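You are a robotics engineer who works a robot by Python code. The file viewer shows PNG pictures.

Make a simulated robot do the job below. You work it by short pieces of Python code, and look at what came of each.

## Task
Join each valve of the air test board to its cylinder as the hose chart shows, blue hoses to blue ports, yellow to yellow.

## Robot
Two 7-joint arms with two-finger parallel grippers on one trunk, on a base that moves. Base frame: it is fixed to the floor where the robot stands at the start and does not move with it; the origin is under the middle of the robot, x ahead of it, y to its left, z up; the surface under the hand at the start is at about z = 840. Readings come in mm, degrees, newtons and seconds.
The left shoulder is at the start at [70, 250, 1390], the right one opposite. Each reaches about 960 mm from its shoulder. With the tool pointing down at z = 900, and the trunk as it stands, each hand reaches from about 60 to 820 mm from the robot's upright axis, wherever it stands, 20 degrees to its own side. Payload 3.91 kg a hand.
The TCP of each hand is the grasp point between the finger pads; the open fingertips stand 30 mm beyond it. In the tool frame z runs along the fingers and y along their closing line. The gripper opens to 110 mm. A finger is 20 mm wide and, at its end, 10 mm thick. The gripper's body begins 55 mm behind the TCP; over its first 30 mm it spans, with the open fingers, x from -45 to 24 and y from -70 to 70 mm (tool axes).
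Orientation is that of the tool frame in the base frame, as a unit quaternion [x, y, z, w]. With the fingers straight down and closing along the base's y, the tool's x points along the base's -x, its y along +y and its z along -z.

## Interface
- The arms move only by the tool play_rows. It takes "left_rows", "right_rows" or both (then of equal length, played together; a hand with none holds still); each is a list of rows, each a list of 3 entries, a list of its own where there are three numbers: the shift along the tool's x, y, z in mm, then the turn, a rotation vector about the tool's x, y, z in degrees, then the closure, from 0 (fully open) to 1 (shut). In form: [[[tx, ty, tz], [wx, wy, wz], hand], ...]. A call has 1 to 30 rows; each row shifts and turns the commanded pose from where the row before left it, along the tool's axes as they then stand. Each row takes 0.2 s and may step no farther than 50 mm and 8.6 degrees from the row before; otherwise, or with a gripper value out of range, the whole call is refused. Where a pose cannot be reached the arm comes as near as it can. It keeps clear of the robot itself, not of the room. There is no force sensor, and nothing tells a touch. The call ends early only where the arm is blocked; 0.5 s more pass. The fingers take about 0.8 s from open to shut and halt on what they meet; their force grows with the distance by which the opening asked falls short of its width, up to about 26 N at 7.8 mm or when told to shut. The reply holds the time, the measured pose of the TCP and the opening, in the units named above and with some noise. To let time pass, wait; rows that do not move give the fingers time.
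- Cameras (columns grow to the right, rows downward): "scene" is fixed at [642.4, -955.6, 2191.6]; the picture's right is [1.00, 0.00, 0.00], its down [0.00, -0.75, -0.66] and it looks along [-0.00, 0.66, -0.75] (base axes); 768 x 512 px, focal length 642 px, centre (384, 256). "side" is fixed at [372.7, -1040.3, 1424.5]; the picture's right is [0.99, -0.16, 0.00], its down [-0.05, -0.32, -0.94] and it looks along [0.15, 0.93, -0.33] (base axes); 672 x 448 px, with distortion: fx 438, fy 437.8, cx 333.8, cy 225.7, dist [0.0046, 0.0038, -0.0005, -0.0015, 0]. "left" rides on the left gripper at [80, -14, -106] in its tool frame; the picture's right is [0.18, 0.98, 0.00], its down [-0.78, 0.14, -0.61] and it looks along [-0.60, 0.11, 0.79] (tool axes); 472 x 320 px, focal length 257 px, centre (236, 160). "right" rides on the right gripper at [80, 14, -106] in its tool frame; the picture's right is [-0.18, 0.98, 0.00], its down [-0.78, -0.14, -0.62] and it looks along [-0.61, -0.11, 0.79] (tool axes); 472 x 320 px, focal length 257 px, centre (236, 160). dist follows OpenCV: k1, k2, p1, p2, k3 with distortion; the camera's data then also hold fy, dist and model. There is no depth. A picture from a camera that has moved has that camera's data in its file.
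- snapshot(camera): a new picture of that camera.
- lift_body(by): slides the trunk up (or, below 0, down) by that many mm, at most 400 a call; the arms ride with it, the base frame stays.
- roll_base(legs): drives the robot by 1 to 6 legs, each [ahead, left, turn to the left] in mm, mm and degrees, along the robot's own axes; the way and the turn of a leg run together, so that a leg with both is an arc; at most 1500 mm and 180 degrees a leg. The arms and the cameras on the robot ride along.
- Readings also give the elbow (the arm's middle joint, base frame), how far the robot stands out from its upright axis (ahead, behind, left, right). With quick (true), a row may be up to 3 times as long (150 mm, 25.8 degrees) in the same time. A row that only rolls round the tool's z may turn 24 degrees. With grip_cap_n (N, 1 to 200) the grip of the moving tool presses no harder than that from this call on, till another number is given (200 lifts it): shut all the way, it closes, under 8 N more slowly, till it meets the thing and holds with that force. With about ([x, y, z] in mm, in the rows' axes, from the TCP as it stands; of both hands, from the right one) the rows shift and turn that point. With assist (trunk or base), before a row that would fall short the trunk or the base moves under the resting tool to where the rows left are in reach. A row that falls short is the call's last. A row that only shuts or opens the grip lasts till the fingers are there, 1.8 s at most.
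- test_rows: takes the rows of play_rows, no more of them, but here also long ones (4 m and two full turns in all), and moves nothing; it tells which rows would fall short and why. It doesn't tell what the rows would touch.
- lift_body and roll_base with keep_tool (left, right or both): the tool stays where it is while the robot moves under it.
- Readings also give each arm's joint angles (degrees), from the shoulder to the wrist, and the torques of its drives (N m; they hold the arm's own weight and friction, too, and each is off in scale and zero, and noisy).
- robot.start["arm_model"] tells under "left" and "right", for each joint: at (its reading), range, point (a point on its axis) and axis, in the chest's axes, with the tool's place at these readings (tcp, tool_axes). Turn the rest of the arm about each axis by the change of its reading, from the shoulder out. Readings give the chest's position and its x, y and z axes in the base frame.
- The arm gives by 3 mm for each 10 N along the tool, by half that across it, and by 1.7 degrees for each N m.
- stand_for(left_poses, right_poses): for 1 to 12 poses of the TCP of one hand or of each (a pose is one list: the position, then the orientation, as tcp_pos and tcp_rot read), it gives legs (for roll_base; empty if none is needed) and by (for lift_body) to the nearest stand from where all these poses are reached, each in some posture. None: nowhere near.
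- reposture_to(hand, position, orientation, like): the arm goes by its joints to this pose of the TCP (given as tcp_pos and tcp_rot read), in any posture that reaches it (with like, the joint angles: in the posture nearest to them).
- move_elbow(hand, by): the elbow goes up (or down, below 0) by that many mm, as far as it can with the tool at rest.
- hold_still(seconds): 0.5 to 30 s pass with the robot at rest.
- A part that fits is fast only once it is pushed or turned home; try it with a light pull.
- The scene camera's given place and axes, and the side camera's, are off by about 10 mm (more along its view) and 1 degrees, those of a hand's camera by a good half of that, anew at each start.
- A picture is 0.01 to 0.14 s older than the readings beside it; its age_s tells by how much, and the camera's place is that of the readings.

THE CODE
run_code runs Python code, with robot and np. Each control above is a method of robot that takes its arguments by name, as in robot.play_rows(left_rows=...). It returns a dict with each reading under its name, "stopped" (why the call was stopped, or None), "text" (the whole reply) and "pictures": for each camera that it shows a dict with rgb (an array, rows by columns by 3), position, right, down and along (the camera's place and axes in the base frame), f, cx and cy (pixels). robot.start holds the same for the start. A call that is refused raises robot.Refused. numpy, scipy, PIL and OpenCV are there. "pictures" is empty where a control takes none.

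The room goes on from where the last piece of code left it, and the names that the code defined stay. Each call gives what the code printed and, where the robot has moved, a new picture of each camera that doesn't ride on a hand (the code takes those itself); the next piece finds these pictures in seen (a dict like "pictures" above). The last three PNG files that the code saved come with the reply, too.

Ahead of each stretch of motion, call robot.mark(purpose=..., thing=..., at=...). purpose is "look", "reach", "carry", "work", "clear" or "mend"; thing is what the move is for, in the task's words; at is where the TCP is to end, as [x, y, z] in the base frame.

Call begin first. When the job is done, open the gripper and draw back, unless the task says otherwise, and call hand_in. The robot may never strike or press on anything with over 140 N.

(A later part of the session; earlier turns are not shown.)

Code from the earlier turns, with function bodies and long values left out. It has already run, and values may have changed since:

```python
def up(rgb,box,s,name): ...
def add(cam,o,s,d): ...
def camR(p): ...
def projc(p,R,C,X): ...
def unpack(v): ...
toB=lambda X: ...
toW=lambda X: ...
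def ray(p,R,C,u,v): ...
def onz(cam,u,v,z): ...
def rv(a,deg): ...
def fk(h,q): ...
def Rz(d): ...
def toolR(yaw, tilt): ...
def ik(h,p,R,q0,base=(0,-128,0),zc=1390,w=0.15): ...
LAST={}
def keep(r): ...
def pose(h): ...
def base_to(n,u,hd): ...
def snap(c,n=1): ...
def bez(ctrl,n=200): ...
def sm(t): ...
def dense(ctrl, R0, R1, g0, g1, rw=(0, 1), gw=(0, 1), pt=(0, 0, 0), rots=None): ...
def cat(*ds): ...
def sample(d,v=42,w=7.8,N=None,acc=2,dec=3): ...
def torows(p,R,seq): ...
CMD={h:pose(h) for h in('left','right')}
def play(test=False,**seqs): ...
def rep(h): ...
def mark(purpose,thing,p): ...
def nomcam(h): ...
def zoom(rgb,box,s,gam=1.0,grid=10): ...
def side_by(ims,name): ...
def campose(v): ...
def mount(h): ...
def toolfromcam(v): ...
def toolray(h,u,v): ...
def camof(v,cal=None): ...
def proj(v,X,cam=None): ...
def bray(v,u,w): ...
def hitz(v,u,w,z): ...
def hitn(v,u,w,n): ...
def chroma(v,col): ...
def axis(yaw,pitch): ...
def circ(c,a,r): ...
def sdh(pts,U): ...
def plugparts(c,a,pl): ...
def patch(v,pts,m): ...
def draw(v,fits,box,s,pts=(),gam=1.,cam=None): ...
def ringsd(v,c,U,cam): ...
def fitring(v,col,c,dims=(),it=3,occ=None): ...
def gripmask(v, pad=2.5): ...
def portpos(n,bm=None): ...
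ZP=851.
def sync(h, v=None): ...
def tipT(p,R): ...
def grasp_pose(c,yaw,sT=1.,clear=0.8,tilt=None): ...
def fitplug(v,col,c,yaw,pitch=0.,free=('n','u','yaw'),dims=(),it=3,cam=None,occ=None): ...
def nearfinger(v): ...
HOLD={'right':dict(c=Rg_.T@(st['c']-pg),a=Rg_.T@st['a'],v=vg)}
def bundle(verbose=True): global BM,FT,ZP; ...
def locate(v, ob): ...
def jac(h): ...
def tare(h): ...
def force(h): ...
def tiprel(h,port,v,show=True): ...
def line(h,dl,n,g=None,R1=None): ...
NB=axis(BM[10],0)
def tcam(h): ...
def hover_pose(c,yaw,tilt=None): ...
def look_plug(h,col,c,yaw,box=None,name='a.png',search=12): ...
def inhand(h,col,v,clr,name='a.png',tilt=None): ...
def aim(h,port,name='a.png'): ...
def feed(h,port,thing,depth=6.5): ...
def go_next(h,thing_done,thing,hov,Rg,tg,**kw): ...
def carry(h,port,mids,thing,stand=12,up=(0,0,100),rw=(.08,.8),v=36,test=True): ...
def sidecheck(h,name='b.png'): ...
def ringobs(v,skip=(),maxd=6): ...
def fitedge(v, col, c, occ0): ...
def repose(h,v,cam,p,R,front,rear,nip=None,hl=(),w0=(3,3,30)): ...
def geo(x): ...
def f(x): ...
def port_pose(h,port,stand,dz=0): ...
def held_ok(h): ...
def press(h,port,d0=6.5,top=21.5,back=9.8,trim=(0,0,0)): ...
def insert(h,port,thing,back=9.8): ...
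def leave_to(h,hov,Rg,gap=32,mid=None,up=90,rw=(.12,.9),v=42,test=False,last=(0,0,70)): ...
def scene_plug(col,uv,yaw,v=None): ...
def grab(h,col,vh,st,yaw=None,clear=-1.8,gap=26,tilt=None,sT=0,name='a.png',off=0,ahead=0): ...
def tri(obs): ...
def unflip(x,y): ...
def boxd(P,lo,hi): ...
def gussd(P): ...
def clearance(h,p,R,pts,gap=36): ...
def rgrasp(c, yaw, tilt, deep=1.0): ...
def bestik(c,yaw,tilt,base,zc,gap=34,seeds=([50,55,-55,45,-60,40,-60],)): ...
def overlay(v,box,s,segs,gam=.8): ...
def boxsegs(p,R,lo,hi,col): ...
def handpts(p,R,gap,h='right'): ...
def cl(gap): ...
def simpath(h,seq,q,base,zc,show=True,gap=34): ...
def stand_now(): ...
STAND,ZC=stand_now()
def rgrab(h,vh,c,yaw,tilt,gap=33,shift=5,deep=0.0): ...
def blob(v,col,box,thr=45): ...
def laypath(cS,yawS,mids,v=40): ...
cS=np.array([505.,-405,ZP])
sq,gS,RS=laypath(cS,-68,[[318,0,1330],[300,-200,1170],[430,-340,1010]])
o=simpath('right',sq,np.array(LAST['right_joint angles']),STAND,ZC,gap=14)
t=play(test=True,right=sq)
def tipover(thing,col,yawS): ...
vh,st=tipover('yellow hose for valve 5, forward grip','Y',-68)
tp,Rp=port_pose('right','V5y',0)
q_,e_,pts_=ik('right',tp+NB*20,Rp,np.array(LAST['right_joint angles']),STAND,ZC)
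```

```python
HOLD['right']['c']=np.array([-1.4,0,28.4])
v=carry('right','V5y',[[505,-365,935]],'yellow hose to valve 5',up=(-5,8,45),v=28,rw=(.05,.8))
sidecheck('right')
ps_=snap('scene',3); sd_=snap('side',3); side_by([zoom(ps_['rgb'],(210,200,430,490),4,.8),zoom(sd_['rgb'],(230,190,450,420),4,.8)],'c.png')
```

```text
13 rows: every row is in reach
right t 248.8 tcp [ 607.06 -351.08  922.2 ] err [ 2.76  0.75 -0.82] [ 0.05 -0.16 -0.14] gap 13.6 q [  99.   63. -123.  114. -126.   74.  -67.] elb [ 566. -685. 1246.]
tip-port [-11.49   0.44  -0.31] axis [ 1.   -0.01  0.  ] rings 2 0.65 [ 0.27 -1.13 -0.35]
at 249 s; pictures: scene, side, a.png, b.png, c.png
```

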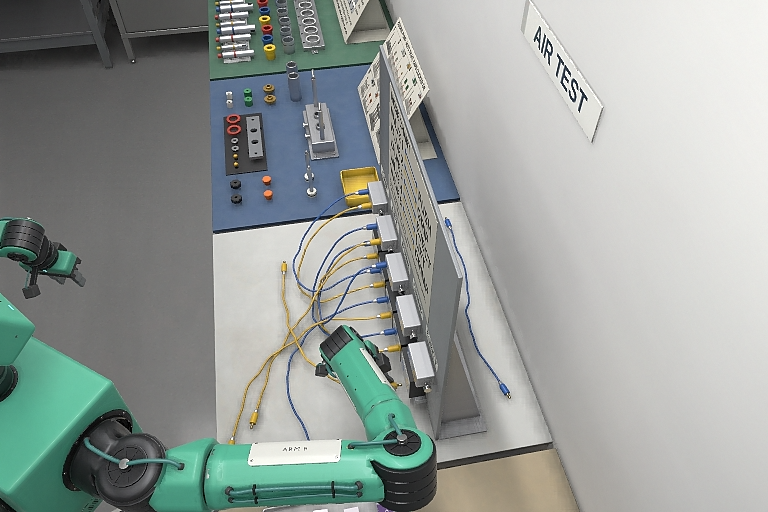

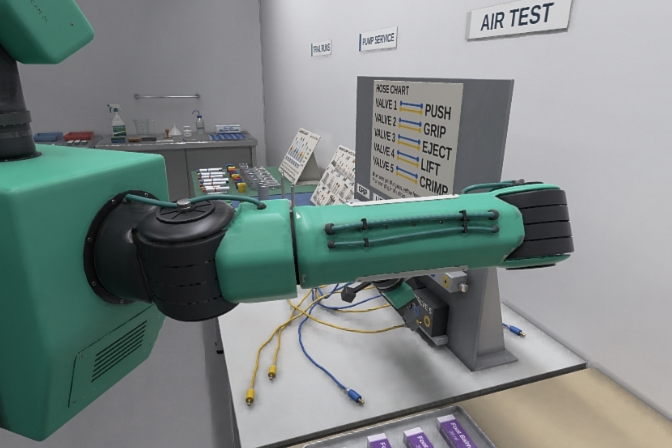

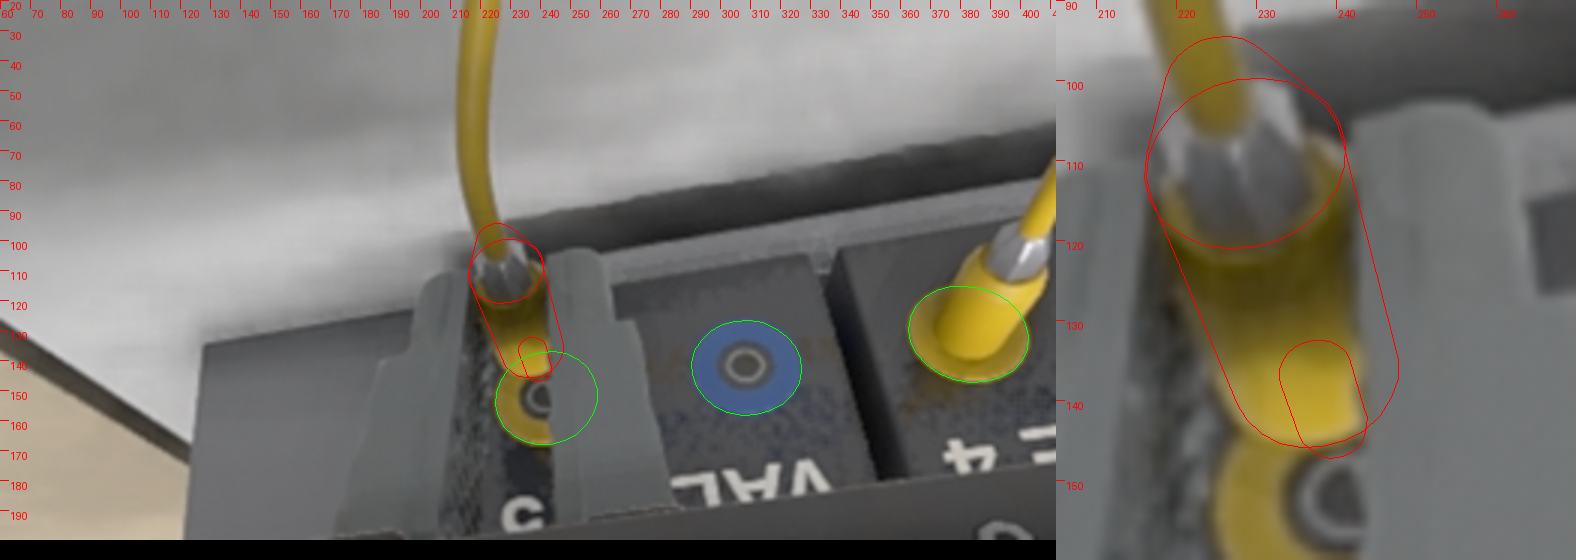

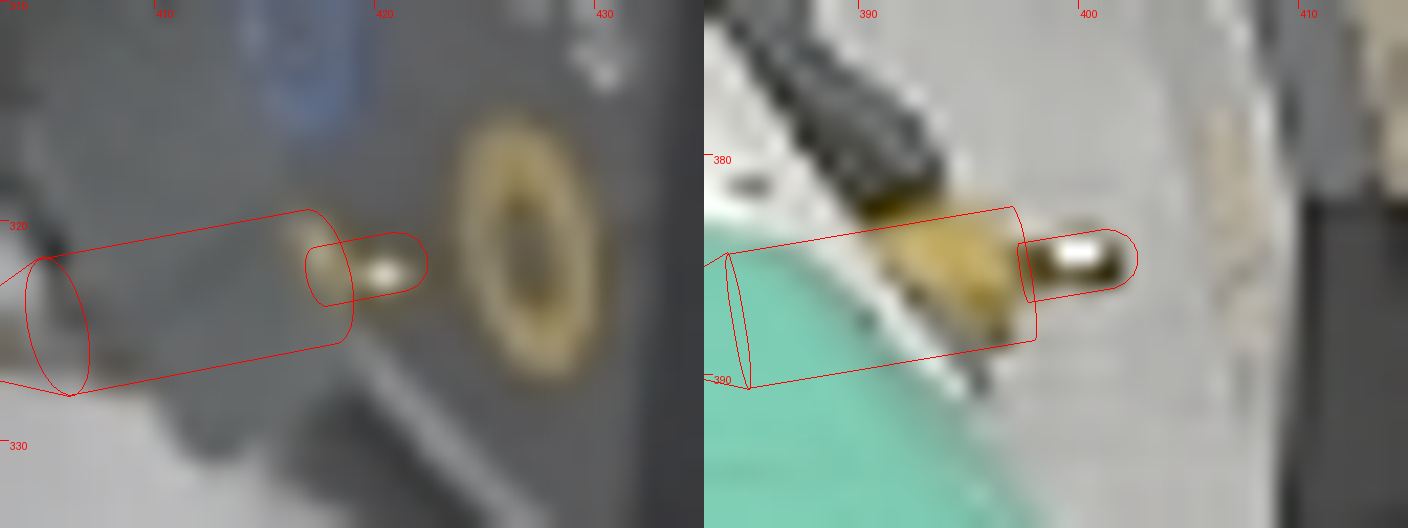

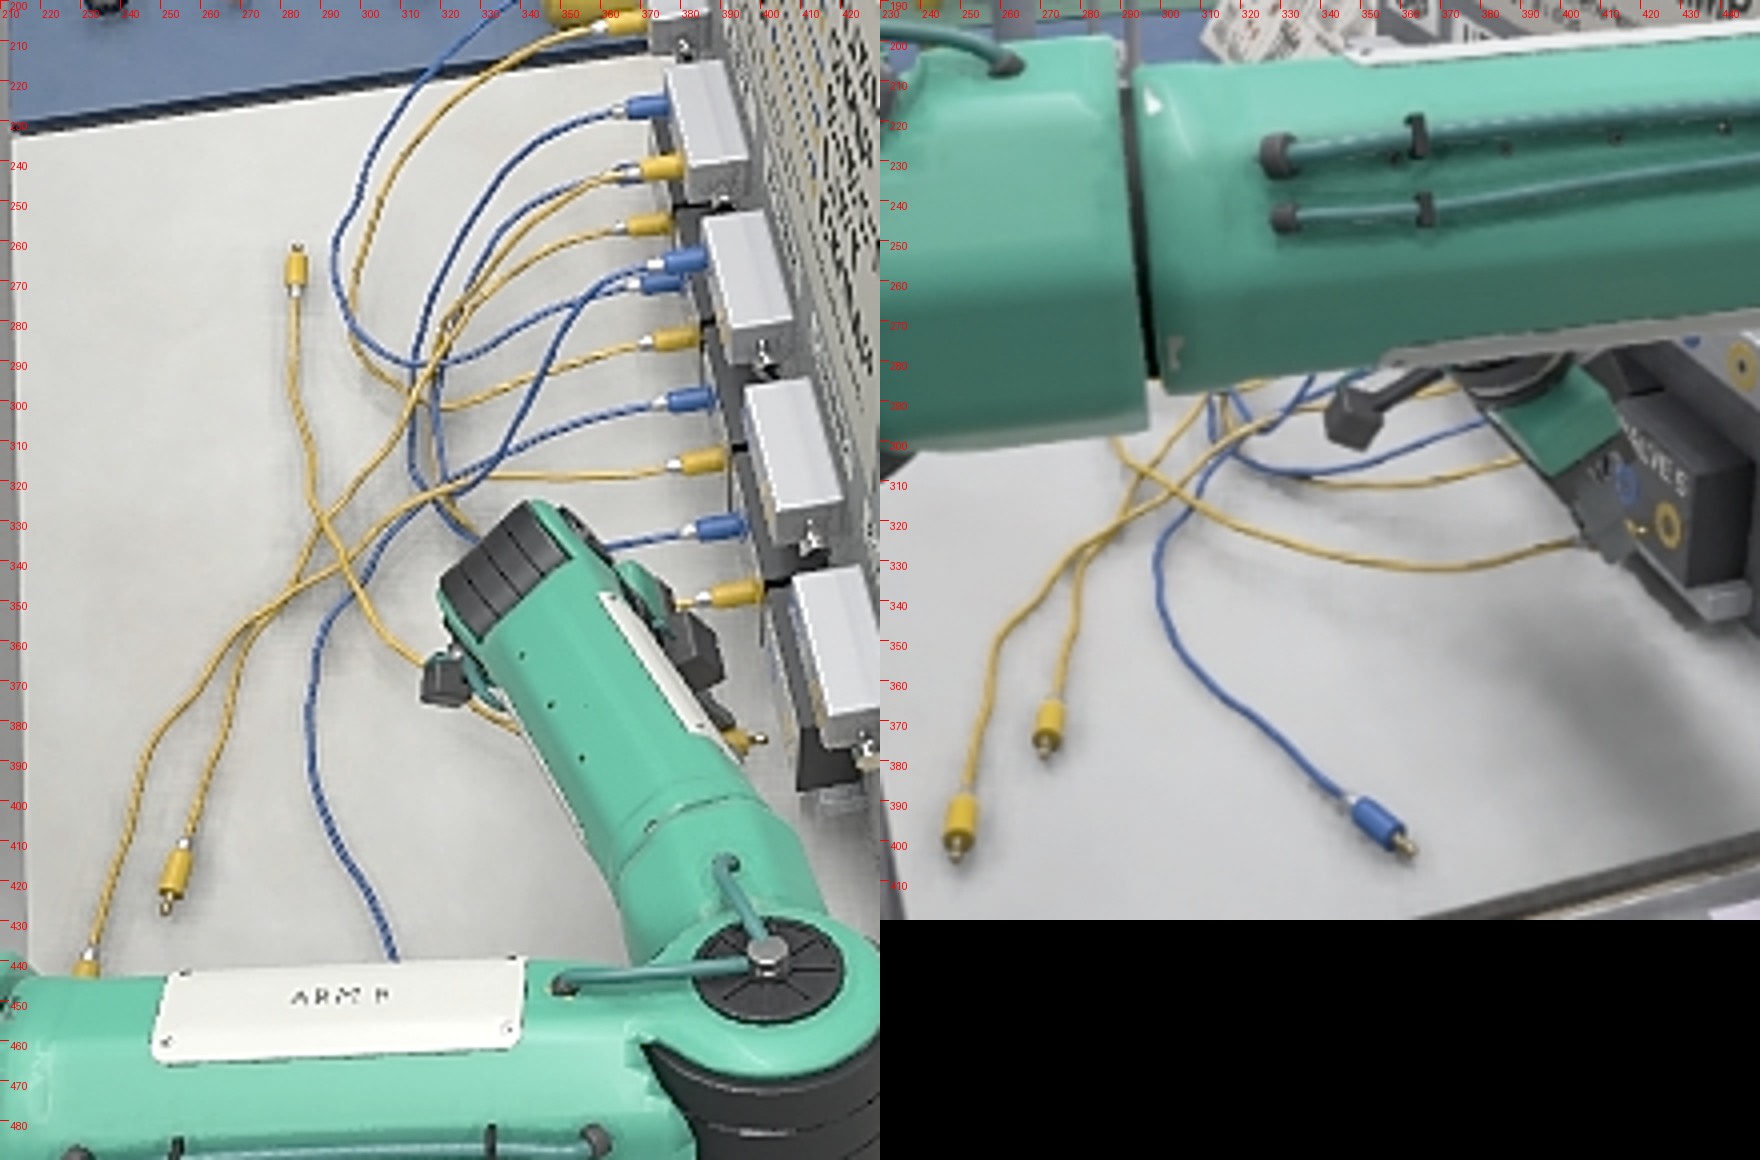

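```python
HOLD['right']['c']=np.array([-1.7,0,29.2])
ok=insert('right','V5y','yellow hose into the valve 5 yellow port')
```

```text
right t 249.9 tcp [ 621.63 -352.6   926.3 ] err [-0.52 -0.67  2.72] [ 0.01 -0.04  0.56] gap 13.6 q [  99.   64. -123.  112. -125.   73.  -71.] elb [ 565. -693. 1250.]
tip-port [4.48 0.19 1.2 ] axis [ 1.  0. -0.] rings 2 0.63 [ 0.51 -0.94 -0.9 ]
force [ 2.49 -0.24  1.5 ]
right t 251.4 tcp [ 631.41 -353.62  922.5 ] err [ 5.95 -1.58 -0.36] [ 0.12 -0.05  0.59] gap 13.6 q [  99.   64. -123.  112. -125.   72.  -72.] elb [ 562. -692. 1247.]
tip-port [13.72  0.13 -0.14] axis [1. 0. 0.] rings 2 0.91 [-0.01  0.23  0.34]
force [-5.03 -3.12  0.79]
HOME
at 251 s; pictures: scene, side, c.png
```

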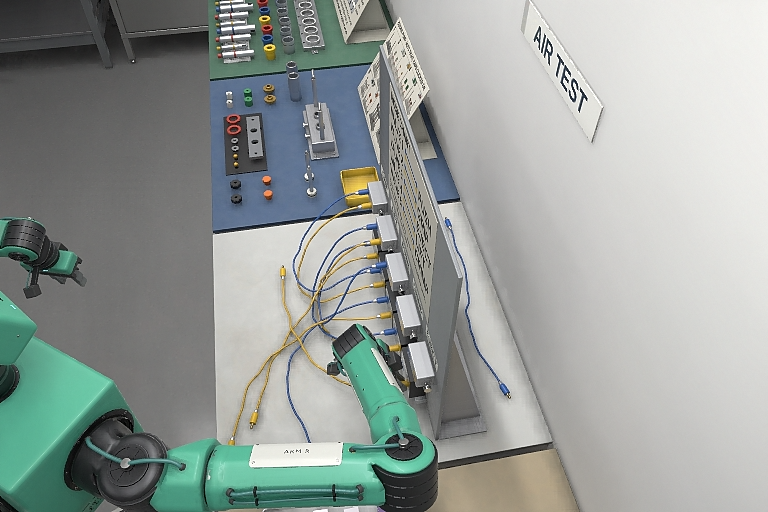

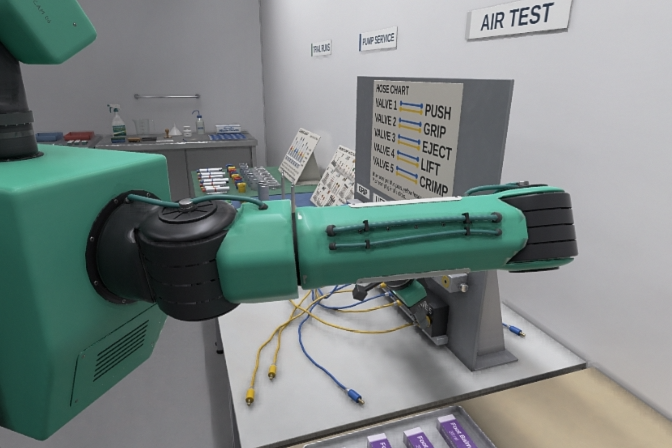

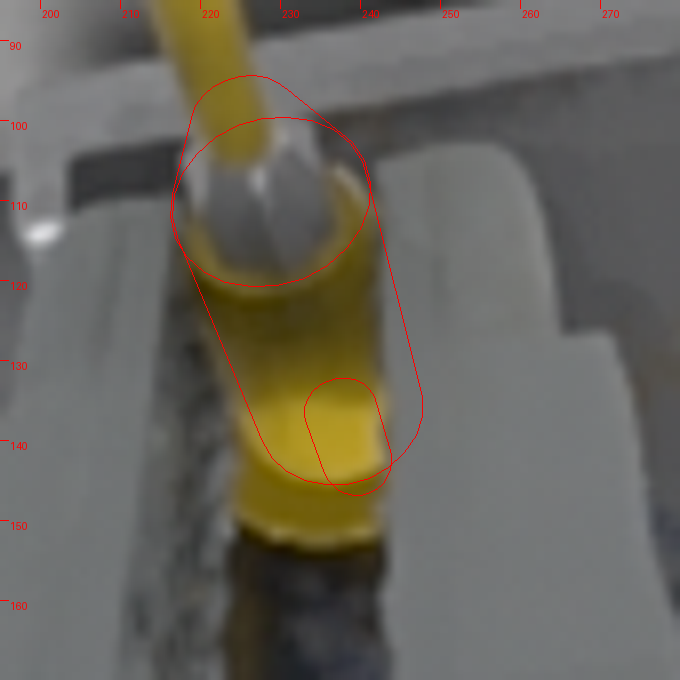

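```python
ps_=snap('scene',3); sB5=scene_plug('B',(505,389),-76); sY5L=scene_plug('Y',(282.5,272),85)
p0,R0=CMD['right']
gB,RB5=rgrasp(sB5['c']-axis(-96,0)*5,-96,-48); hB=gB-RB5[:,2]*25+[0,0,34]
sq=sample(dense([p0,p0-R0[:,2]*110,[500,-540,1080],[640,-690,1080],[880,-680,1030],hB-RB5[:,2]*80,hB],R0,RB5,28,34,rw=(.08,.62),gw=(.3,.8)),v=42,dec=4)
o=simpath('right',sq,np.array(LAST['right_joint angles']),STAND,ZC)
print([round(min(x[2]['board'],x[2]['cyl'],x[2]['guss'])) for x in o])
t=play(test=True,right=sq)
```

```text
scene plug [ 886.58 -383.79  847.62] -75.5 0.17
scene plug [406.74  71.52 847.62] 85.7 0.07
max err 0.0 {'wall': 18, 'board': 59, 'guss': 49, 'cyl': 27, 'tray': 132, 'card': 109, 'table': 124}
   [ 618. -354.  937.] [  77.   67.  -95.  113. -129.   82.  -77.] elb [ 557. -712. 1193.] 0.0
   [ 582. -413. 1004.] [  76.   80.  -83.  125. -118.   85.  -71.] elb [ 529. -790. 1212.] 0.0
   [ 583. -474. 1032.] [  4. 106. -18. 126. -97.  59. -63.] elb [ 476. -849. 1338.] 0.0
   [ 604. -526. 1046.] [ 40. 109. -53. 121. -80.  53. -68.] elb [ 425. -906. 1329.] 0.0
   [ 643. -569. 1051.] [ 52. 112. -68. 111. -60.  49. -74.] elb [ 399. -930. 1320.] 0.0
   [ 704. -598. 1044.] [ 50. 110. -72.  97. -37.  47. -81.] elb [ 410. -923. 1314.] 0.0
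   [ 804. -581. 1014.] [ 30.  97. -54.  75. -25.  51. -83.] elb [ 475. -871. 1268.] 0.0
   [ 870. -495.  965.] [ 45.  76. -52.  56. -48.  58. -74.] elb [ 524. -787. 1161.] 0.0
   [ 882. -426.  925.] [ 51.  65. -55.  47. -53.  57. -74.] elb [ 541. -724. 1128.] 0.0
   [ 883. -419.  920.] [ 51.  64. -56.  46. -54.  57. -74.] elb [ 542. -717. 1125.] 0.0
[27, 42, 53, 54, 54, 52, 48, 43, 42, 47, 50, 58, 71, 81, 90, 100, 102, 99, 102, 97, 80, 68, 61, 57, 51, 49]
26 rows: every row is in reach
at 251 s; pictures: scene, side
```

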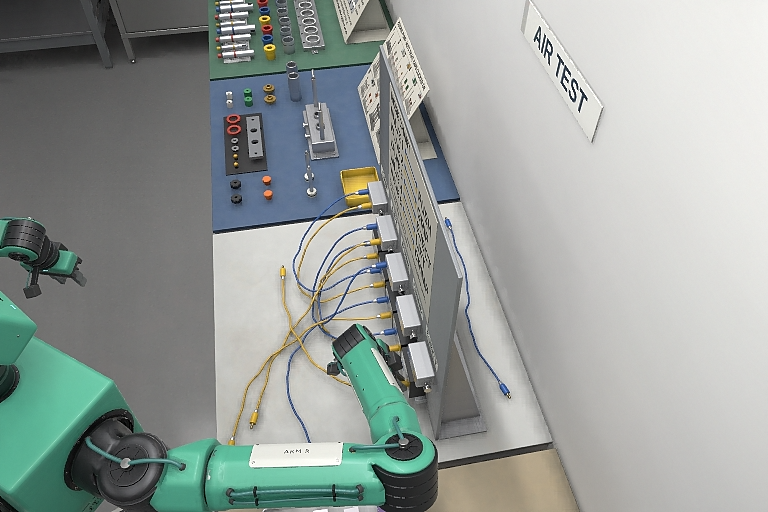

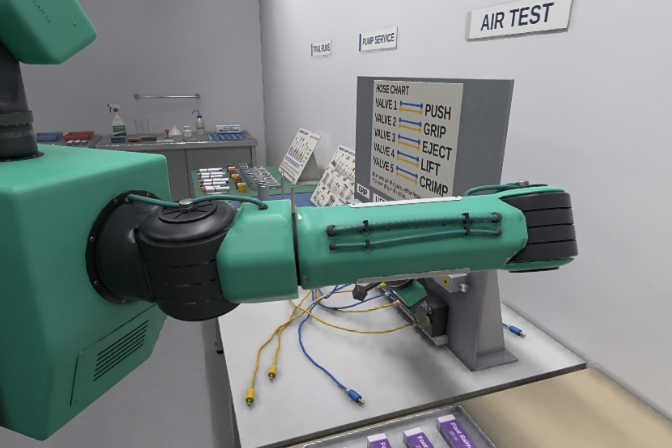

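```python
print([s_[0].round().tolist() for s_ in sq[:4]])
mark('clear','yellow plug in valve 5',p0-R0[:,2]*30); play(right=[(p0,R0,28)])
mark('reach','blue hose behind the board',gB); play(right=sq)
vh=snap('right',3); st=fitplug(vh,'B',sB5['c'],sB5['yaw'],it=4,occ=gripmask(vh,1)); print(st['c'],st['yaw'],st['rms'])
draw(vh,[st],(0,0,472,260),3).save('a.png')
q_=np.array(LAST['right_joint angles']); pts_=(fk('right',q_)[2]+[5,0,0])@Rz(STAND[2]).T+[STAND[0],STAND[1],LAST['chest position'][2]]; print(clearance('right',*pose('right'),pts_,34))
```

```text
[[618.0, -354.0, 937.0], [603.0, -365.0, 963.0], [589.0, -390.0, 988.0], [582.0, -413.0, 1004.0]]
right t 252.2 tcp [ 626.97 -352.89  924.1 ] err [ 1.51 -0.84  1.24] [0.03 0.21 0.08] gap 28.6 q [  99.   64. -122.  112. -125.   72.  -71.] elb [ 563. -692. 1246.]
right t 258.4 tcp [ 884.38 -417.98  922.  ] err [1.55 1.49 2.27] [0.05 0.26 0.55] gap 34.5 q [  85.   66. -120.   48.  -12.   49.  -89.] elb [ 561. -701. 1204.]
[ 885.72 -385.2   847.62] -76.74385421667539 0.16973824179884026
{'wall': 15.973586206018467, 'board': 97.35975513080066, 'guss': 50.493659034659935, 'cyl': 116.32230958690022, 'tray': 224.26004354996854, 'card': 209.78141728086337, 'table': 126.43947624558064}
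at 258 s; pictures: scene, side, a.png
```

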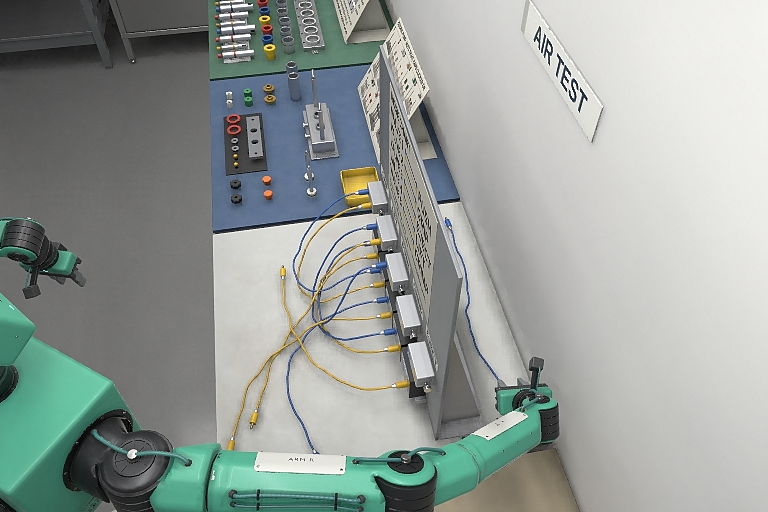

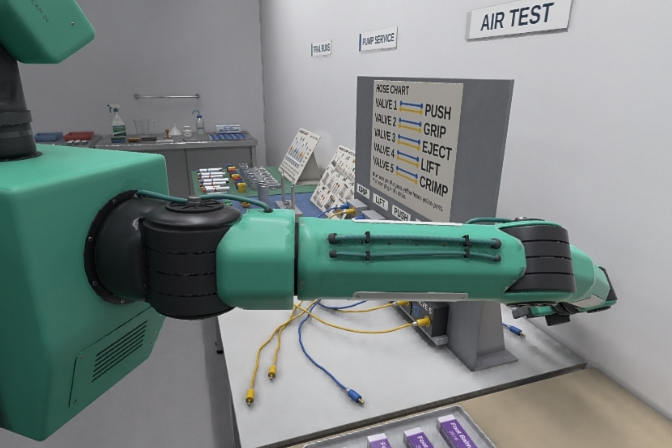

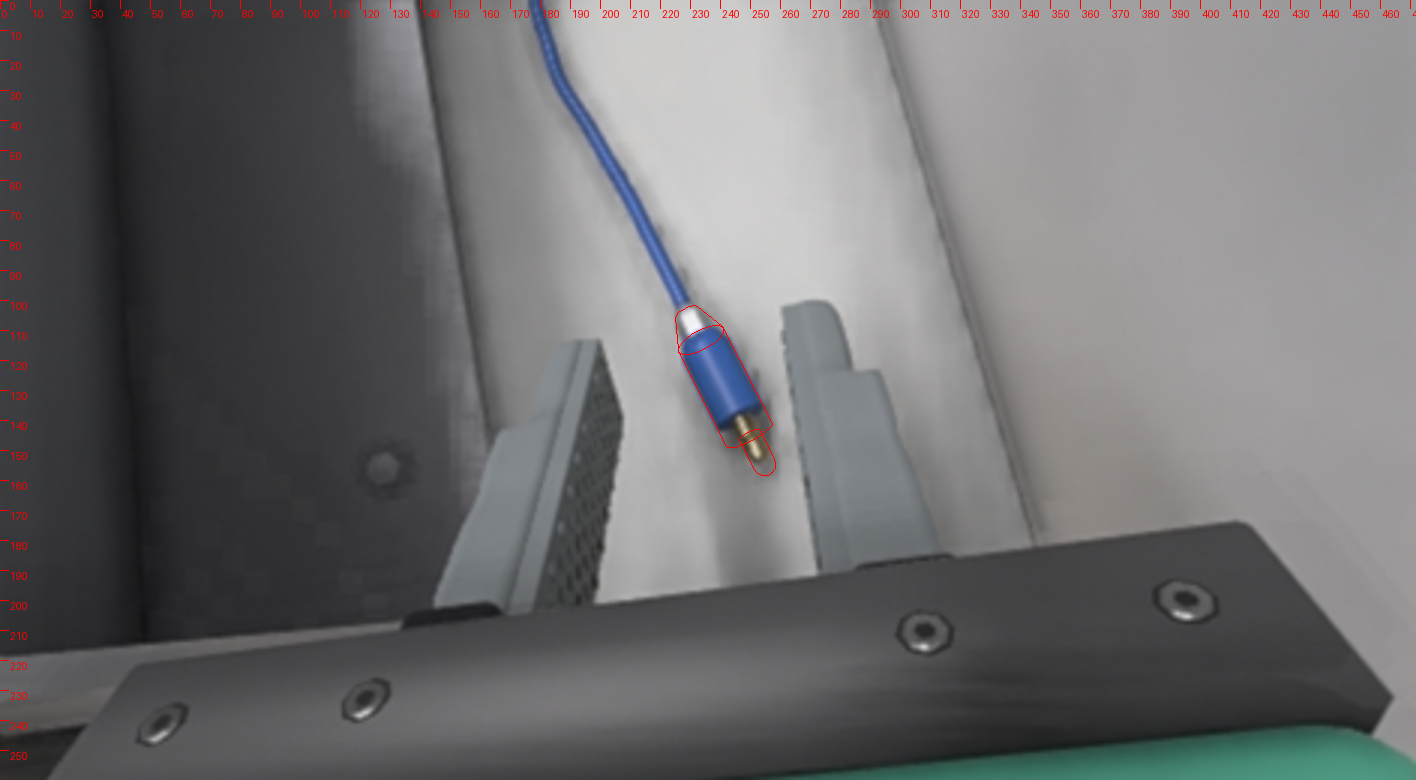

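```python
v=rgrab('right',vh,[885.2,-383,ZP],-96,-48,gap=31)
```

```text
{'wall': 17, 'board': 77, 'guss': 26, 'cyl': 87, 'tray': 144, 'card': 203, 'table': 72}
right t 260.3 tcp [ 884.96 -400.28  868.  ] err [ 0.75 -0.32 -0.01] [ 0.16 -0.02 -0.46] gap 13.7 q [  76.   60. -115.   41.   -6.   48.  -94.] elb [ 562. -668. 1168.]
[-0.94 -3.88  2.72]
at 260 s; pictures: scene, side, a.png
```

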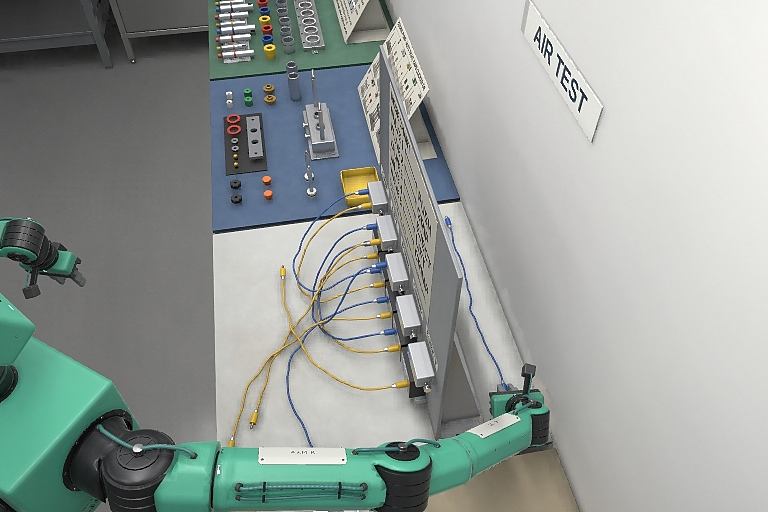

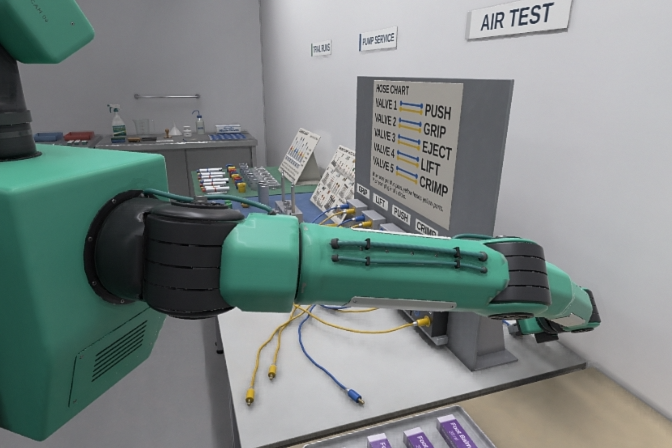

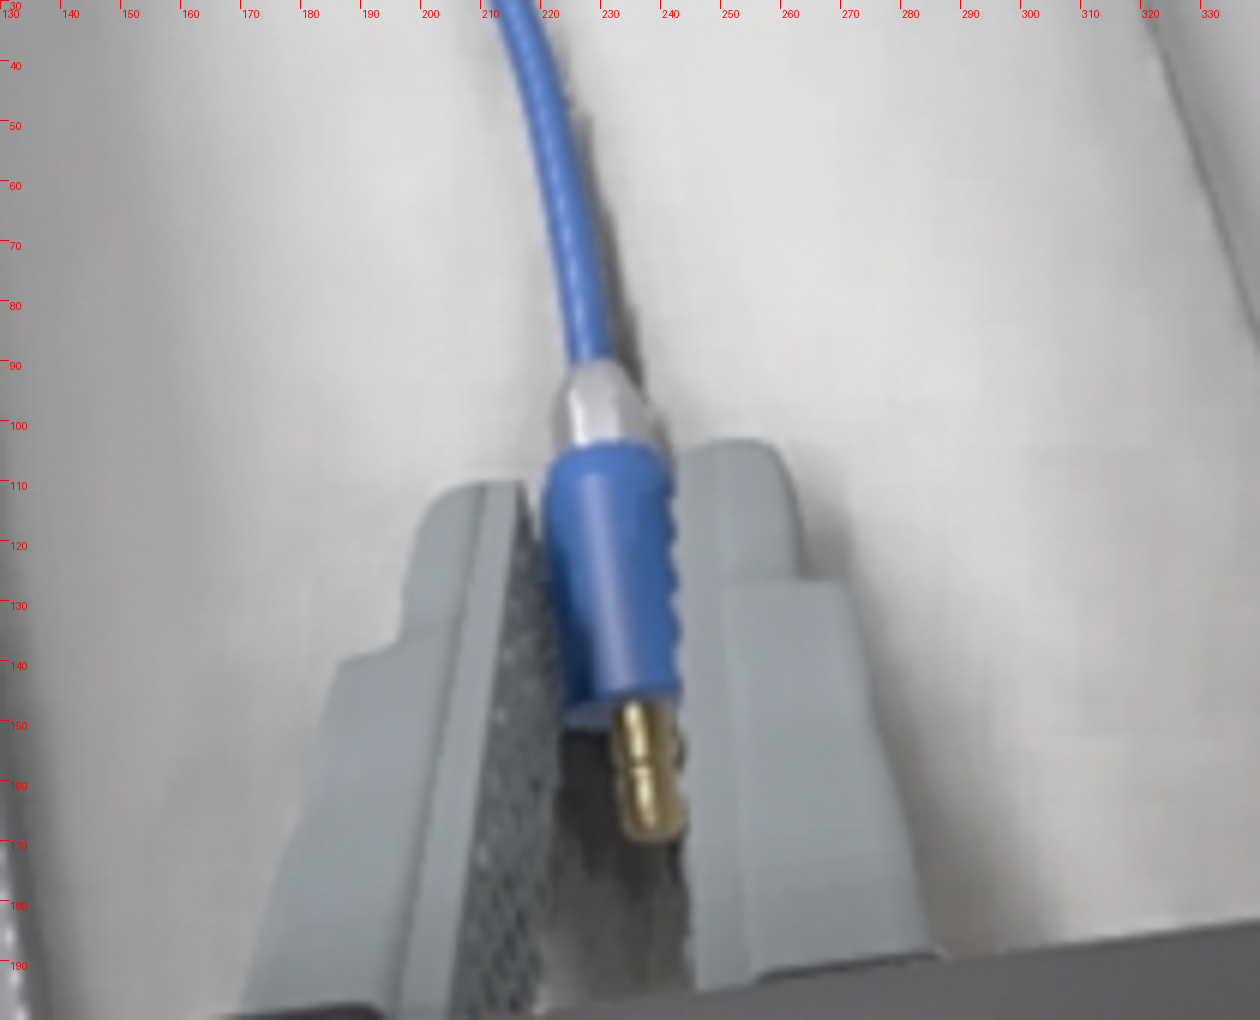

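```python
p0,R0=CMD['right']
top=np.array([790.,-640,1470]); RT=toolR(-110,-50)
sq=sample(dense([p0,p0+[0,-45,80],[885,-620,1120],[875,-635,1400],top],R0,RT,0,0,rw=(.3,1)),v=44,acc=3,dec=7)
o=simpath('right',sq,np.array(LAST['right_joint angles']),STAND,ZC,gap=14,show=False); print({k:round(min(x[2][k] for x in o)) for k in o[0][2]})
t=play(test=True,right=sq)
if 'every row' in t['text']:
    mark('carry','blue hose from behind the board',[510,-420,870]); play(right=sq)
    vr=snap('right',1); zoom(vr['rgb'],(0,0,472,320),2,.8).save('a.png')
```

```text
{'wall': 17, 'board': 84, 'guss': 33, 'cyl': 94, 'tray': 151, 'card': 143, 'table': 83}
20 rows: every row is in reach
right t 264.6 tcp [ 787.46 -640.62 1470.8 ] err [-2.54 -0.62  0.8 ] [-0.08 -0.02  0.05] gap 13.6 q [152.  79. -95.  59. -78. 103. -31.] elb [ 501. -827. 1310.]
at 265 s; pictures: scene, side, a.png
```

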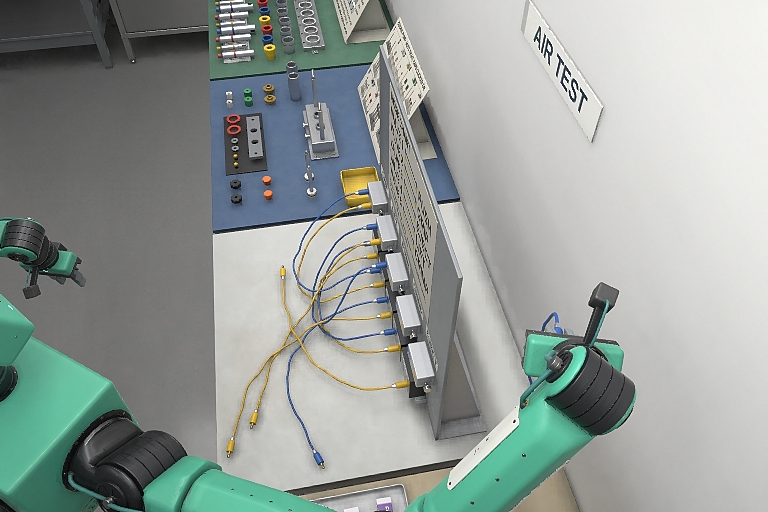

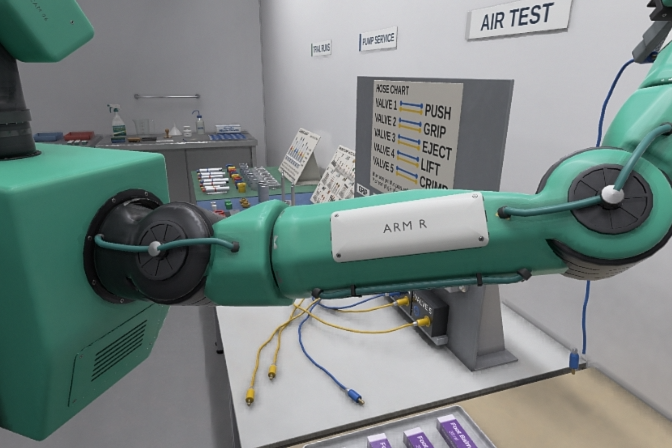

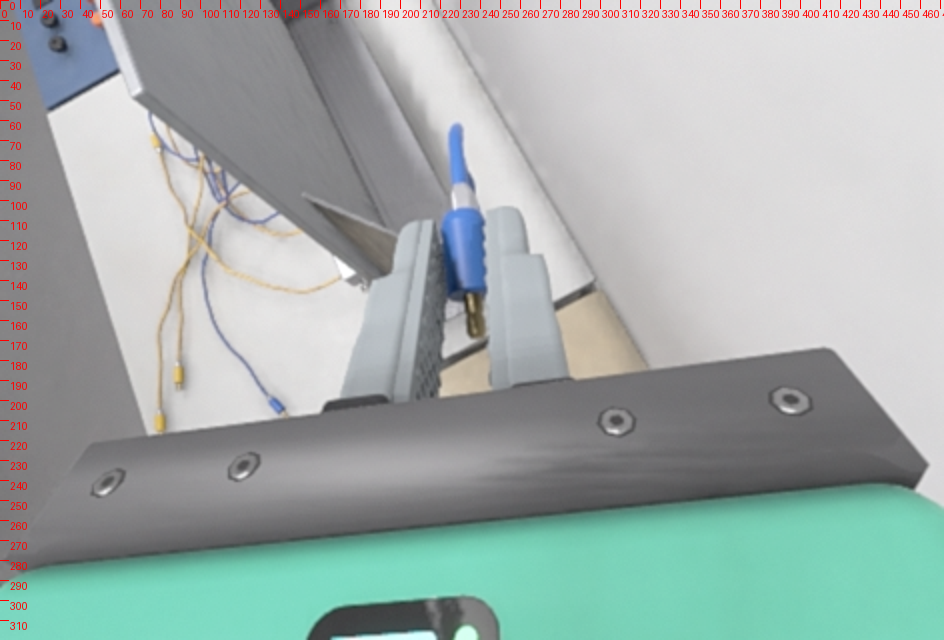

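```python
print(hitz(snap('side'),574,372,890).round())
p0,R0=CMD['right']
pA=np.array([290.,80,1445]); RA=toolR(-92,-55)
sq=sample(dense([p0,[610,-690,1478],[430,-570,1485],[310,-250,1475],pA],R0,RA,0,0,rw=(0,.45)),v=48,acc=6,dec=7)
o=simpath('right',sq,np.array(LAST['right_joint angles']),STAND,ZC,gap=14,show=False); print({k:round(min(x[2][k] for x in o)) for k in o[0][2]})
t=play(test=True,right=sq)
if 'every row' in t['text']:
    mark('carry','blue hose from behind the board',[510,-420,870]); play(right=sq)
    a_=snap('scene'); zoom(a_['rgb'],(160,60,420,400),3,.8).save('a.png')
```

```text
[ 837. -591.  890.]
{'wall': 127, 'board': 125, 'guss': 149, 'cyl': 320, 'tray': 306, 'card': 222, 'table': 330}
27 rows: every row is in reach
right t 276.7 tcp [ 290.19   81.38 1440.8 ] err [ 0.19  1.38 -4.2 ] [-0.19 -0.22 -0.44] gap 13.6 q [125.  12. -92.  75. -87.  56.  35.] elb [ 430. -404. 1455.]
at 277 s; pictures: scene, side, a.png
```

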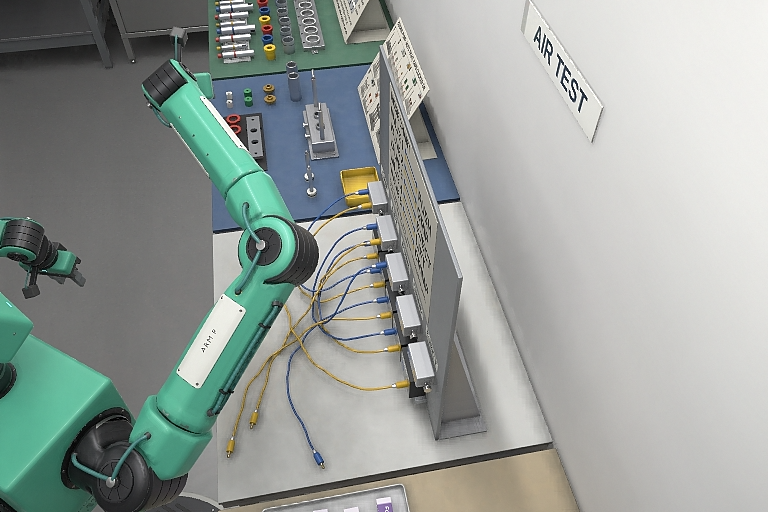

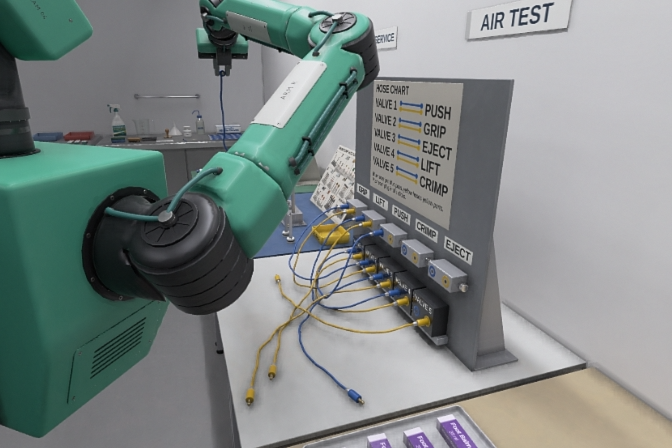

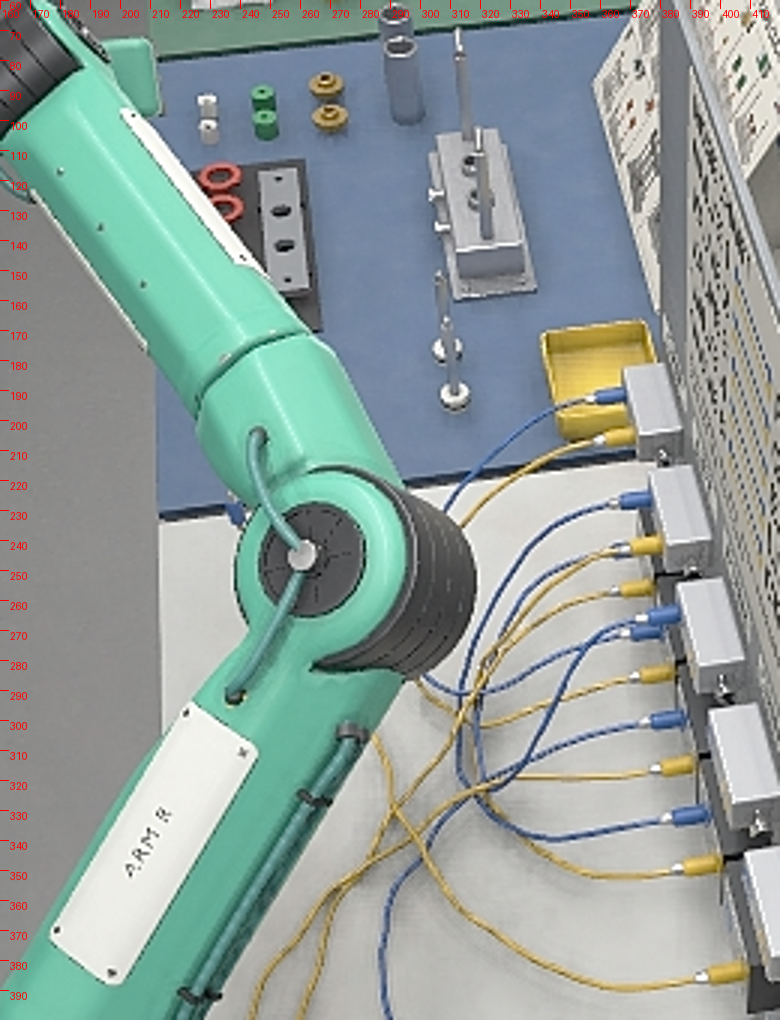

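```python
p0,R0=CMD['right']
pM=np.array([335.,-255,1085]); RM=toolR(-85,-25)
sq=sample(dense([p0,[286,40,1340],[272,-130,1200],pM],R0,RM,0,0,rw=(.1,.9)),v=40,acc=2,dec=3)
o=simpath('right',sq,np.array(LAST['right_joint angles']),STAND,ZC,gap=14)
t=play(test=True,right=sq)
if 'every row' in t['text'] and max(x[0][3] for x in o)<141:
    play(right=sq)
    ps_=snap('scene',2); zoom(ps_['rgb'],(190,200,450,512),4,.8).save('b.png')
```

```text
max err 0.0 {'wall': 322, 'board': 97, 'guss': 125, 'cyl': 205, 'tray': 300, 'card': 282, 'table': 320}
   [ 289.   74. 1431.] [117.  13. -82.  78. -96.  62.  36.] elb [ 449. -390. 1416.] 0.0
   [ 287.   37. 1372.] [ 114.   19.  -83.   91. -101.   62.   43.] elb [ 481. -414. 1392.] 0.0
   [ 286.  -13. 1313.] [ 111.   25.  -85.  102. -100.   64.   46.] elb [ 506. -442. 1370.] 0.0
   [ 288.  -67. 1257.] [109.  31. -86. 111. -98.  67.  46.] elb [ 527. -472. 1351.] 0.0
   [ 295. -123. 1204.] [107.  36. -88. 119. -96.  69.  45.] elb [ 544. -505. 1331.] 0.0
   [ 307. -180. 1153.] [103.  43. -89. 127. -95.  71.  43.] elb [ 559. -545. 1302.] 0.0
   [ 324. -232. 1106.] [ 96.  51. -89. 133. -98.  72.  40.] elb [ 570. -595. 1264.] 0.0
   [ 335. -255. 1085.] [  92.   55.  -87.  136. -101.   72.   38.] elb [ 571. -626. 1241.] 0.0
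   [ 335. -255. 1085.] [  92.   55.  -87.  136. -101.   72.   38.] elb [ 571. -626. 1241.] 0.0
15 rows: every row is in reach
right t 284.6 tcp [ 335.01 -253.43 1081.9 ] err [ 0.01  1.57 -3.1 ] [ 0.05 -0.22 -0.36] gap 13.6 q [ 116.   52. -115.  136.  -99.   57.   43.] elb [ 561. -624. 1339.]
at 285 s; pictures: scene, side, b.png
```

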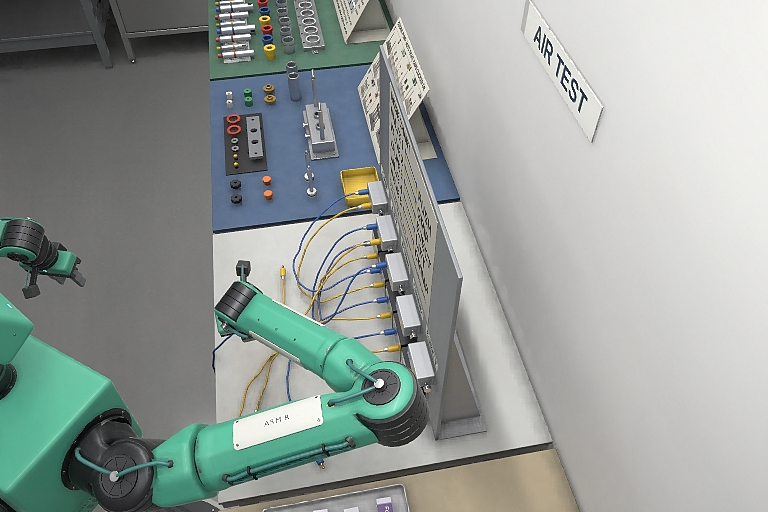

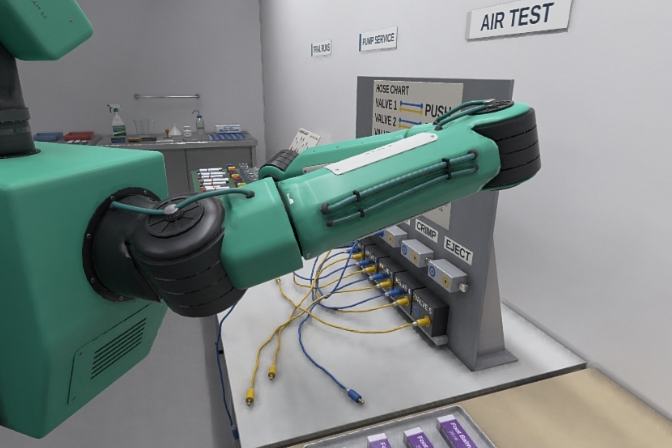

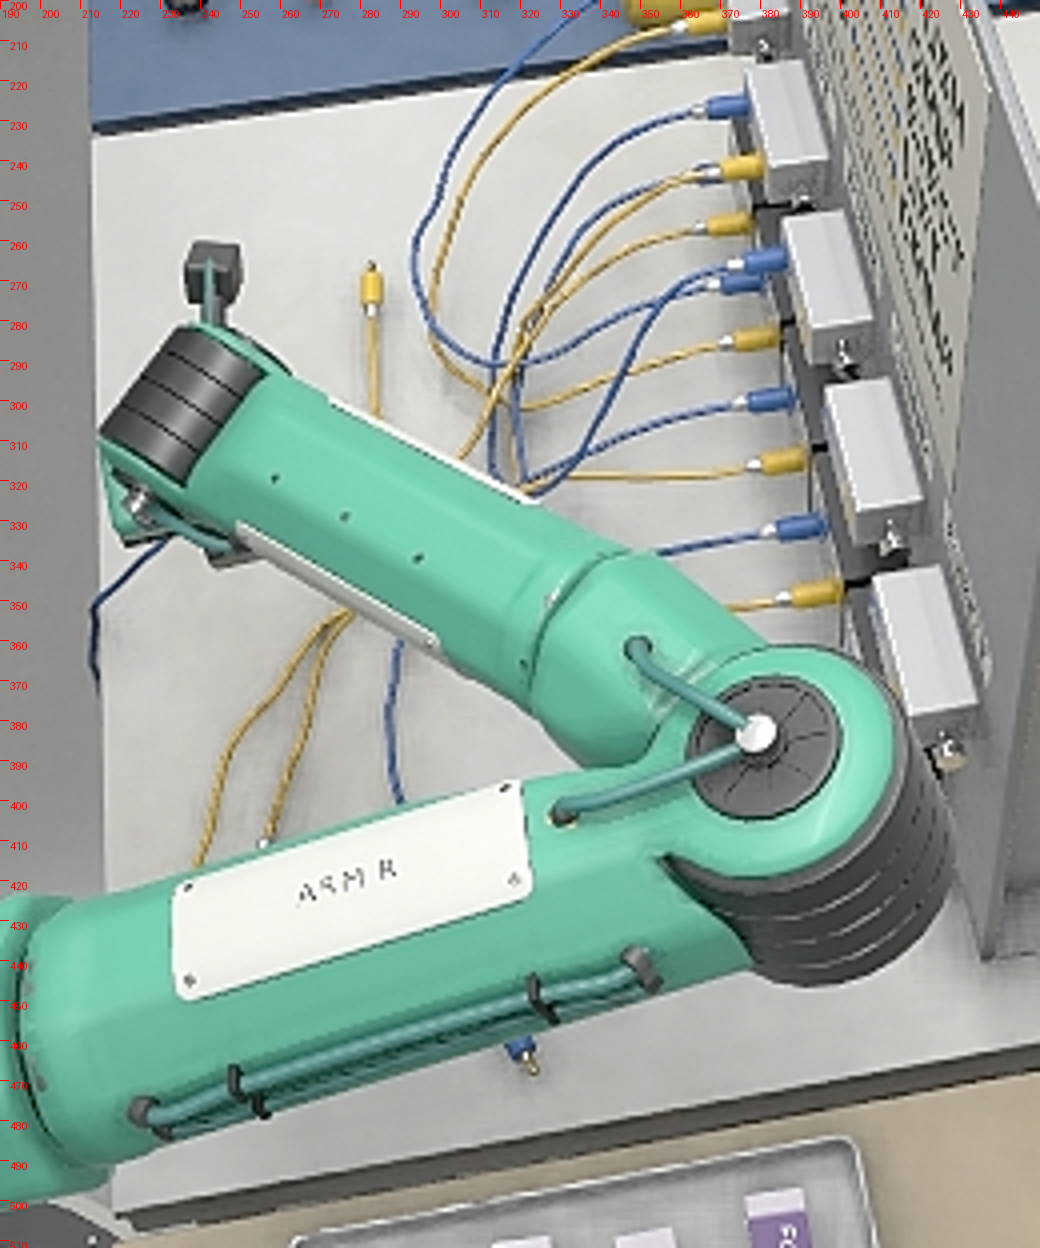

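```python
p0,R0=CMD['right']
pA=np.array([355.,70,1450]); RA=toolR(-92,-52)
sq=sample(dense([p0,[235,-150,1180],[170,-90,1400],[220,-20,1530],pA],R0,RA,0,0,rw=(.2,.9)),v=36,acc=3,dec=7)
print([s_[0].round().tolist() for s_ in sq[::2]])
o=simpath('right',sq,np.array(LAST['right_joint angles']),STAND,ZC,gap=14,show=False); print({k:round(min(x[2][k] for x in o)) for k in o[0][2]},max(x[0][3] for x in o))
t=play(test=True,right=sq)
if 'every row' in t['text']:
    mark('mend','blue hose whose loose end slid over the table edge',pA); play(right=sq)
    a_=snap('scene'); zoom(a_['rgb'],(160,60,420,400),3,.8).save('a.png')
```

```text
[[329.0, -249.0, 1091.0], [302.0, -221.0, 1123.0], [270.0, -186.0, 1175.0], [246.0, -154.0, 1233.0], [228.0, -123.0, 1294.0], [221.0, -90.0, 1356.0], [227.0, -54.0, 1416.0], [257.0, -10.0, 1461.0], [301.0, 31.0, 1471.0], [334.0, 55.0, 1461.0], [351.0, 68.0, 1452.0]]
{'wall': 322, 'board': 100, 'guss': 129, 'cyl': 205, 'tray': 302, 'card': 294, 'table': 326} 135.5579403031054
22 rows: every row is in reach
right t 294.0 tcp [ 354.39   72.18 1444.8 ] err [-0.61  2.18 -5.2 ] [-0.35 -0.24 -0.11] gap 13.6 q [124.  16. -92.  71. -81.  59.  24.] elb [ 446. -421. 1447.]
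at 294 s; pictures: scene, side, a.png
```

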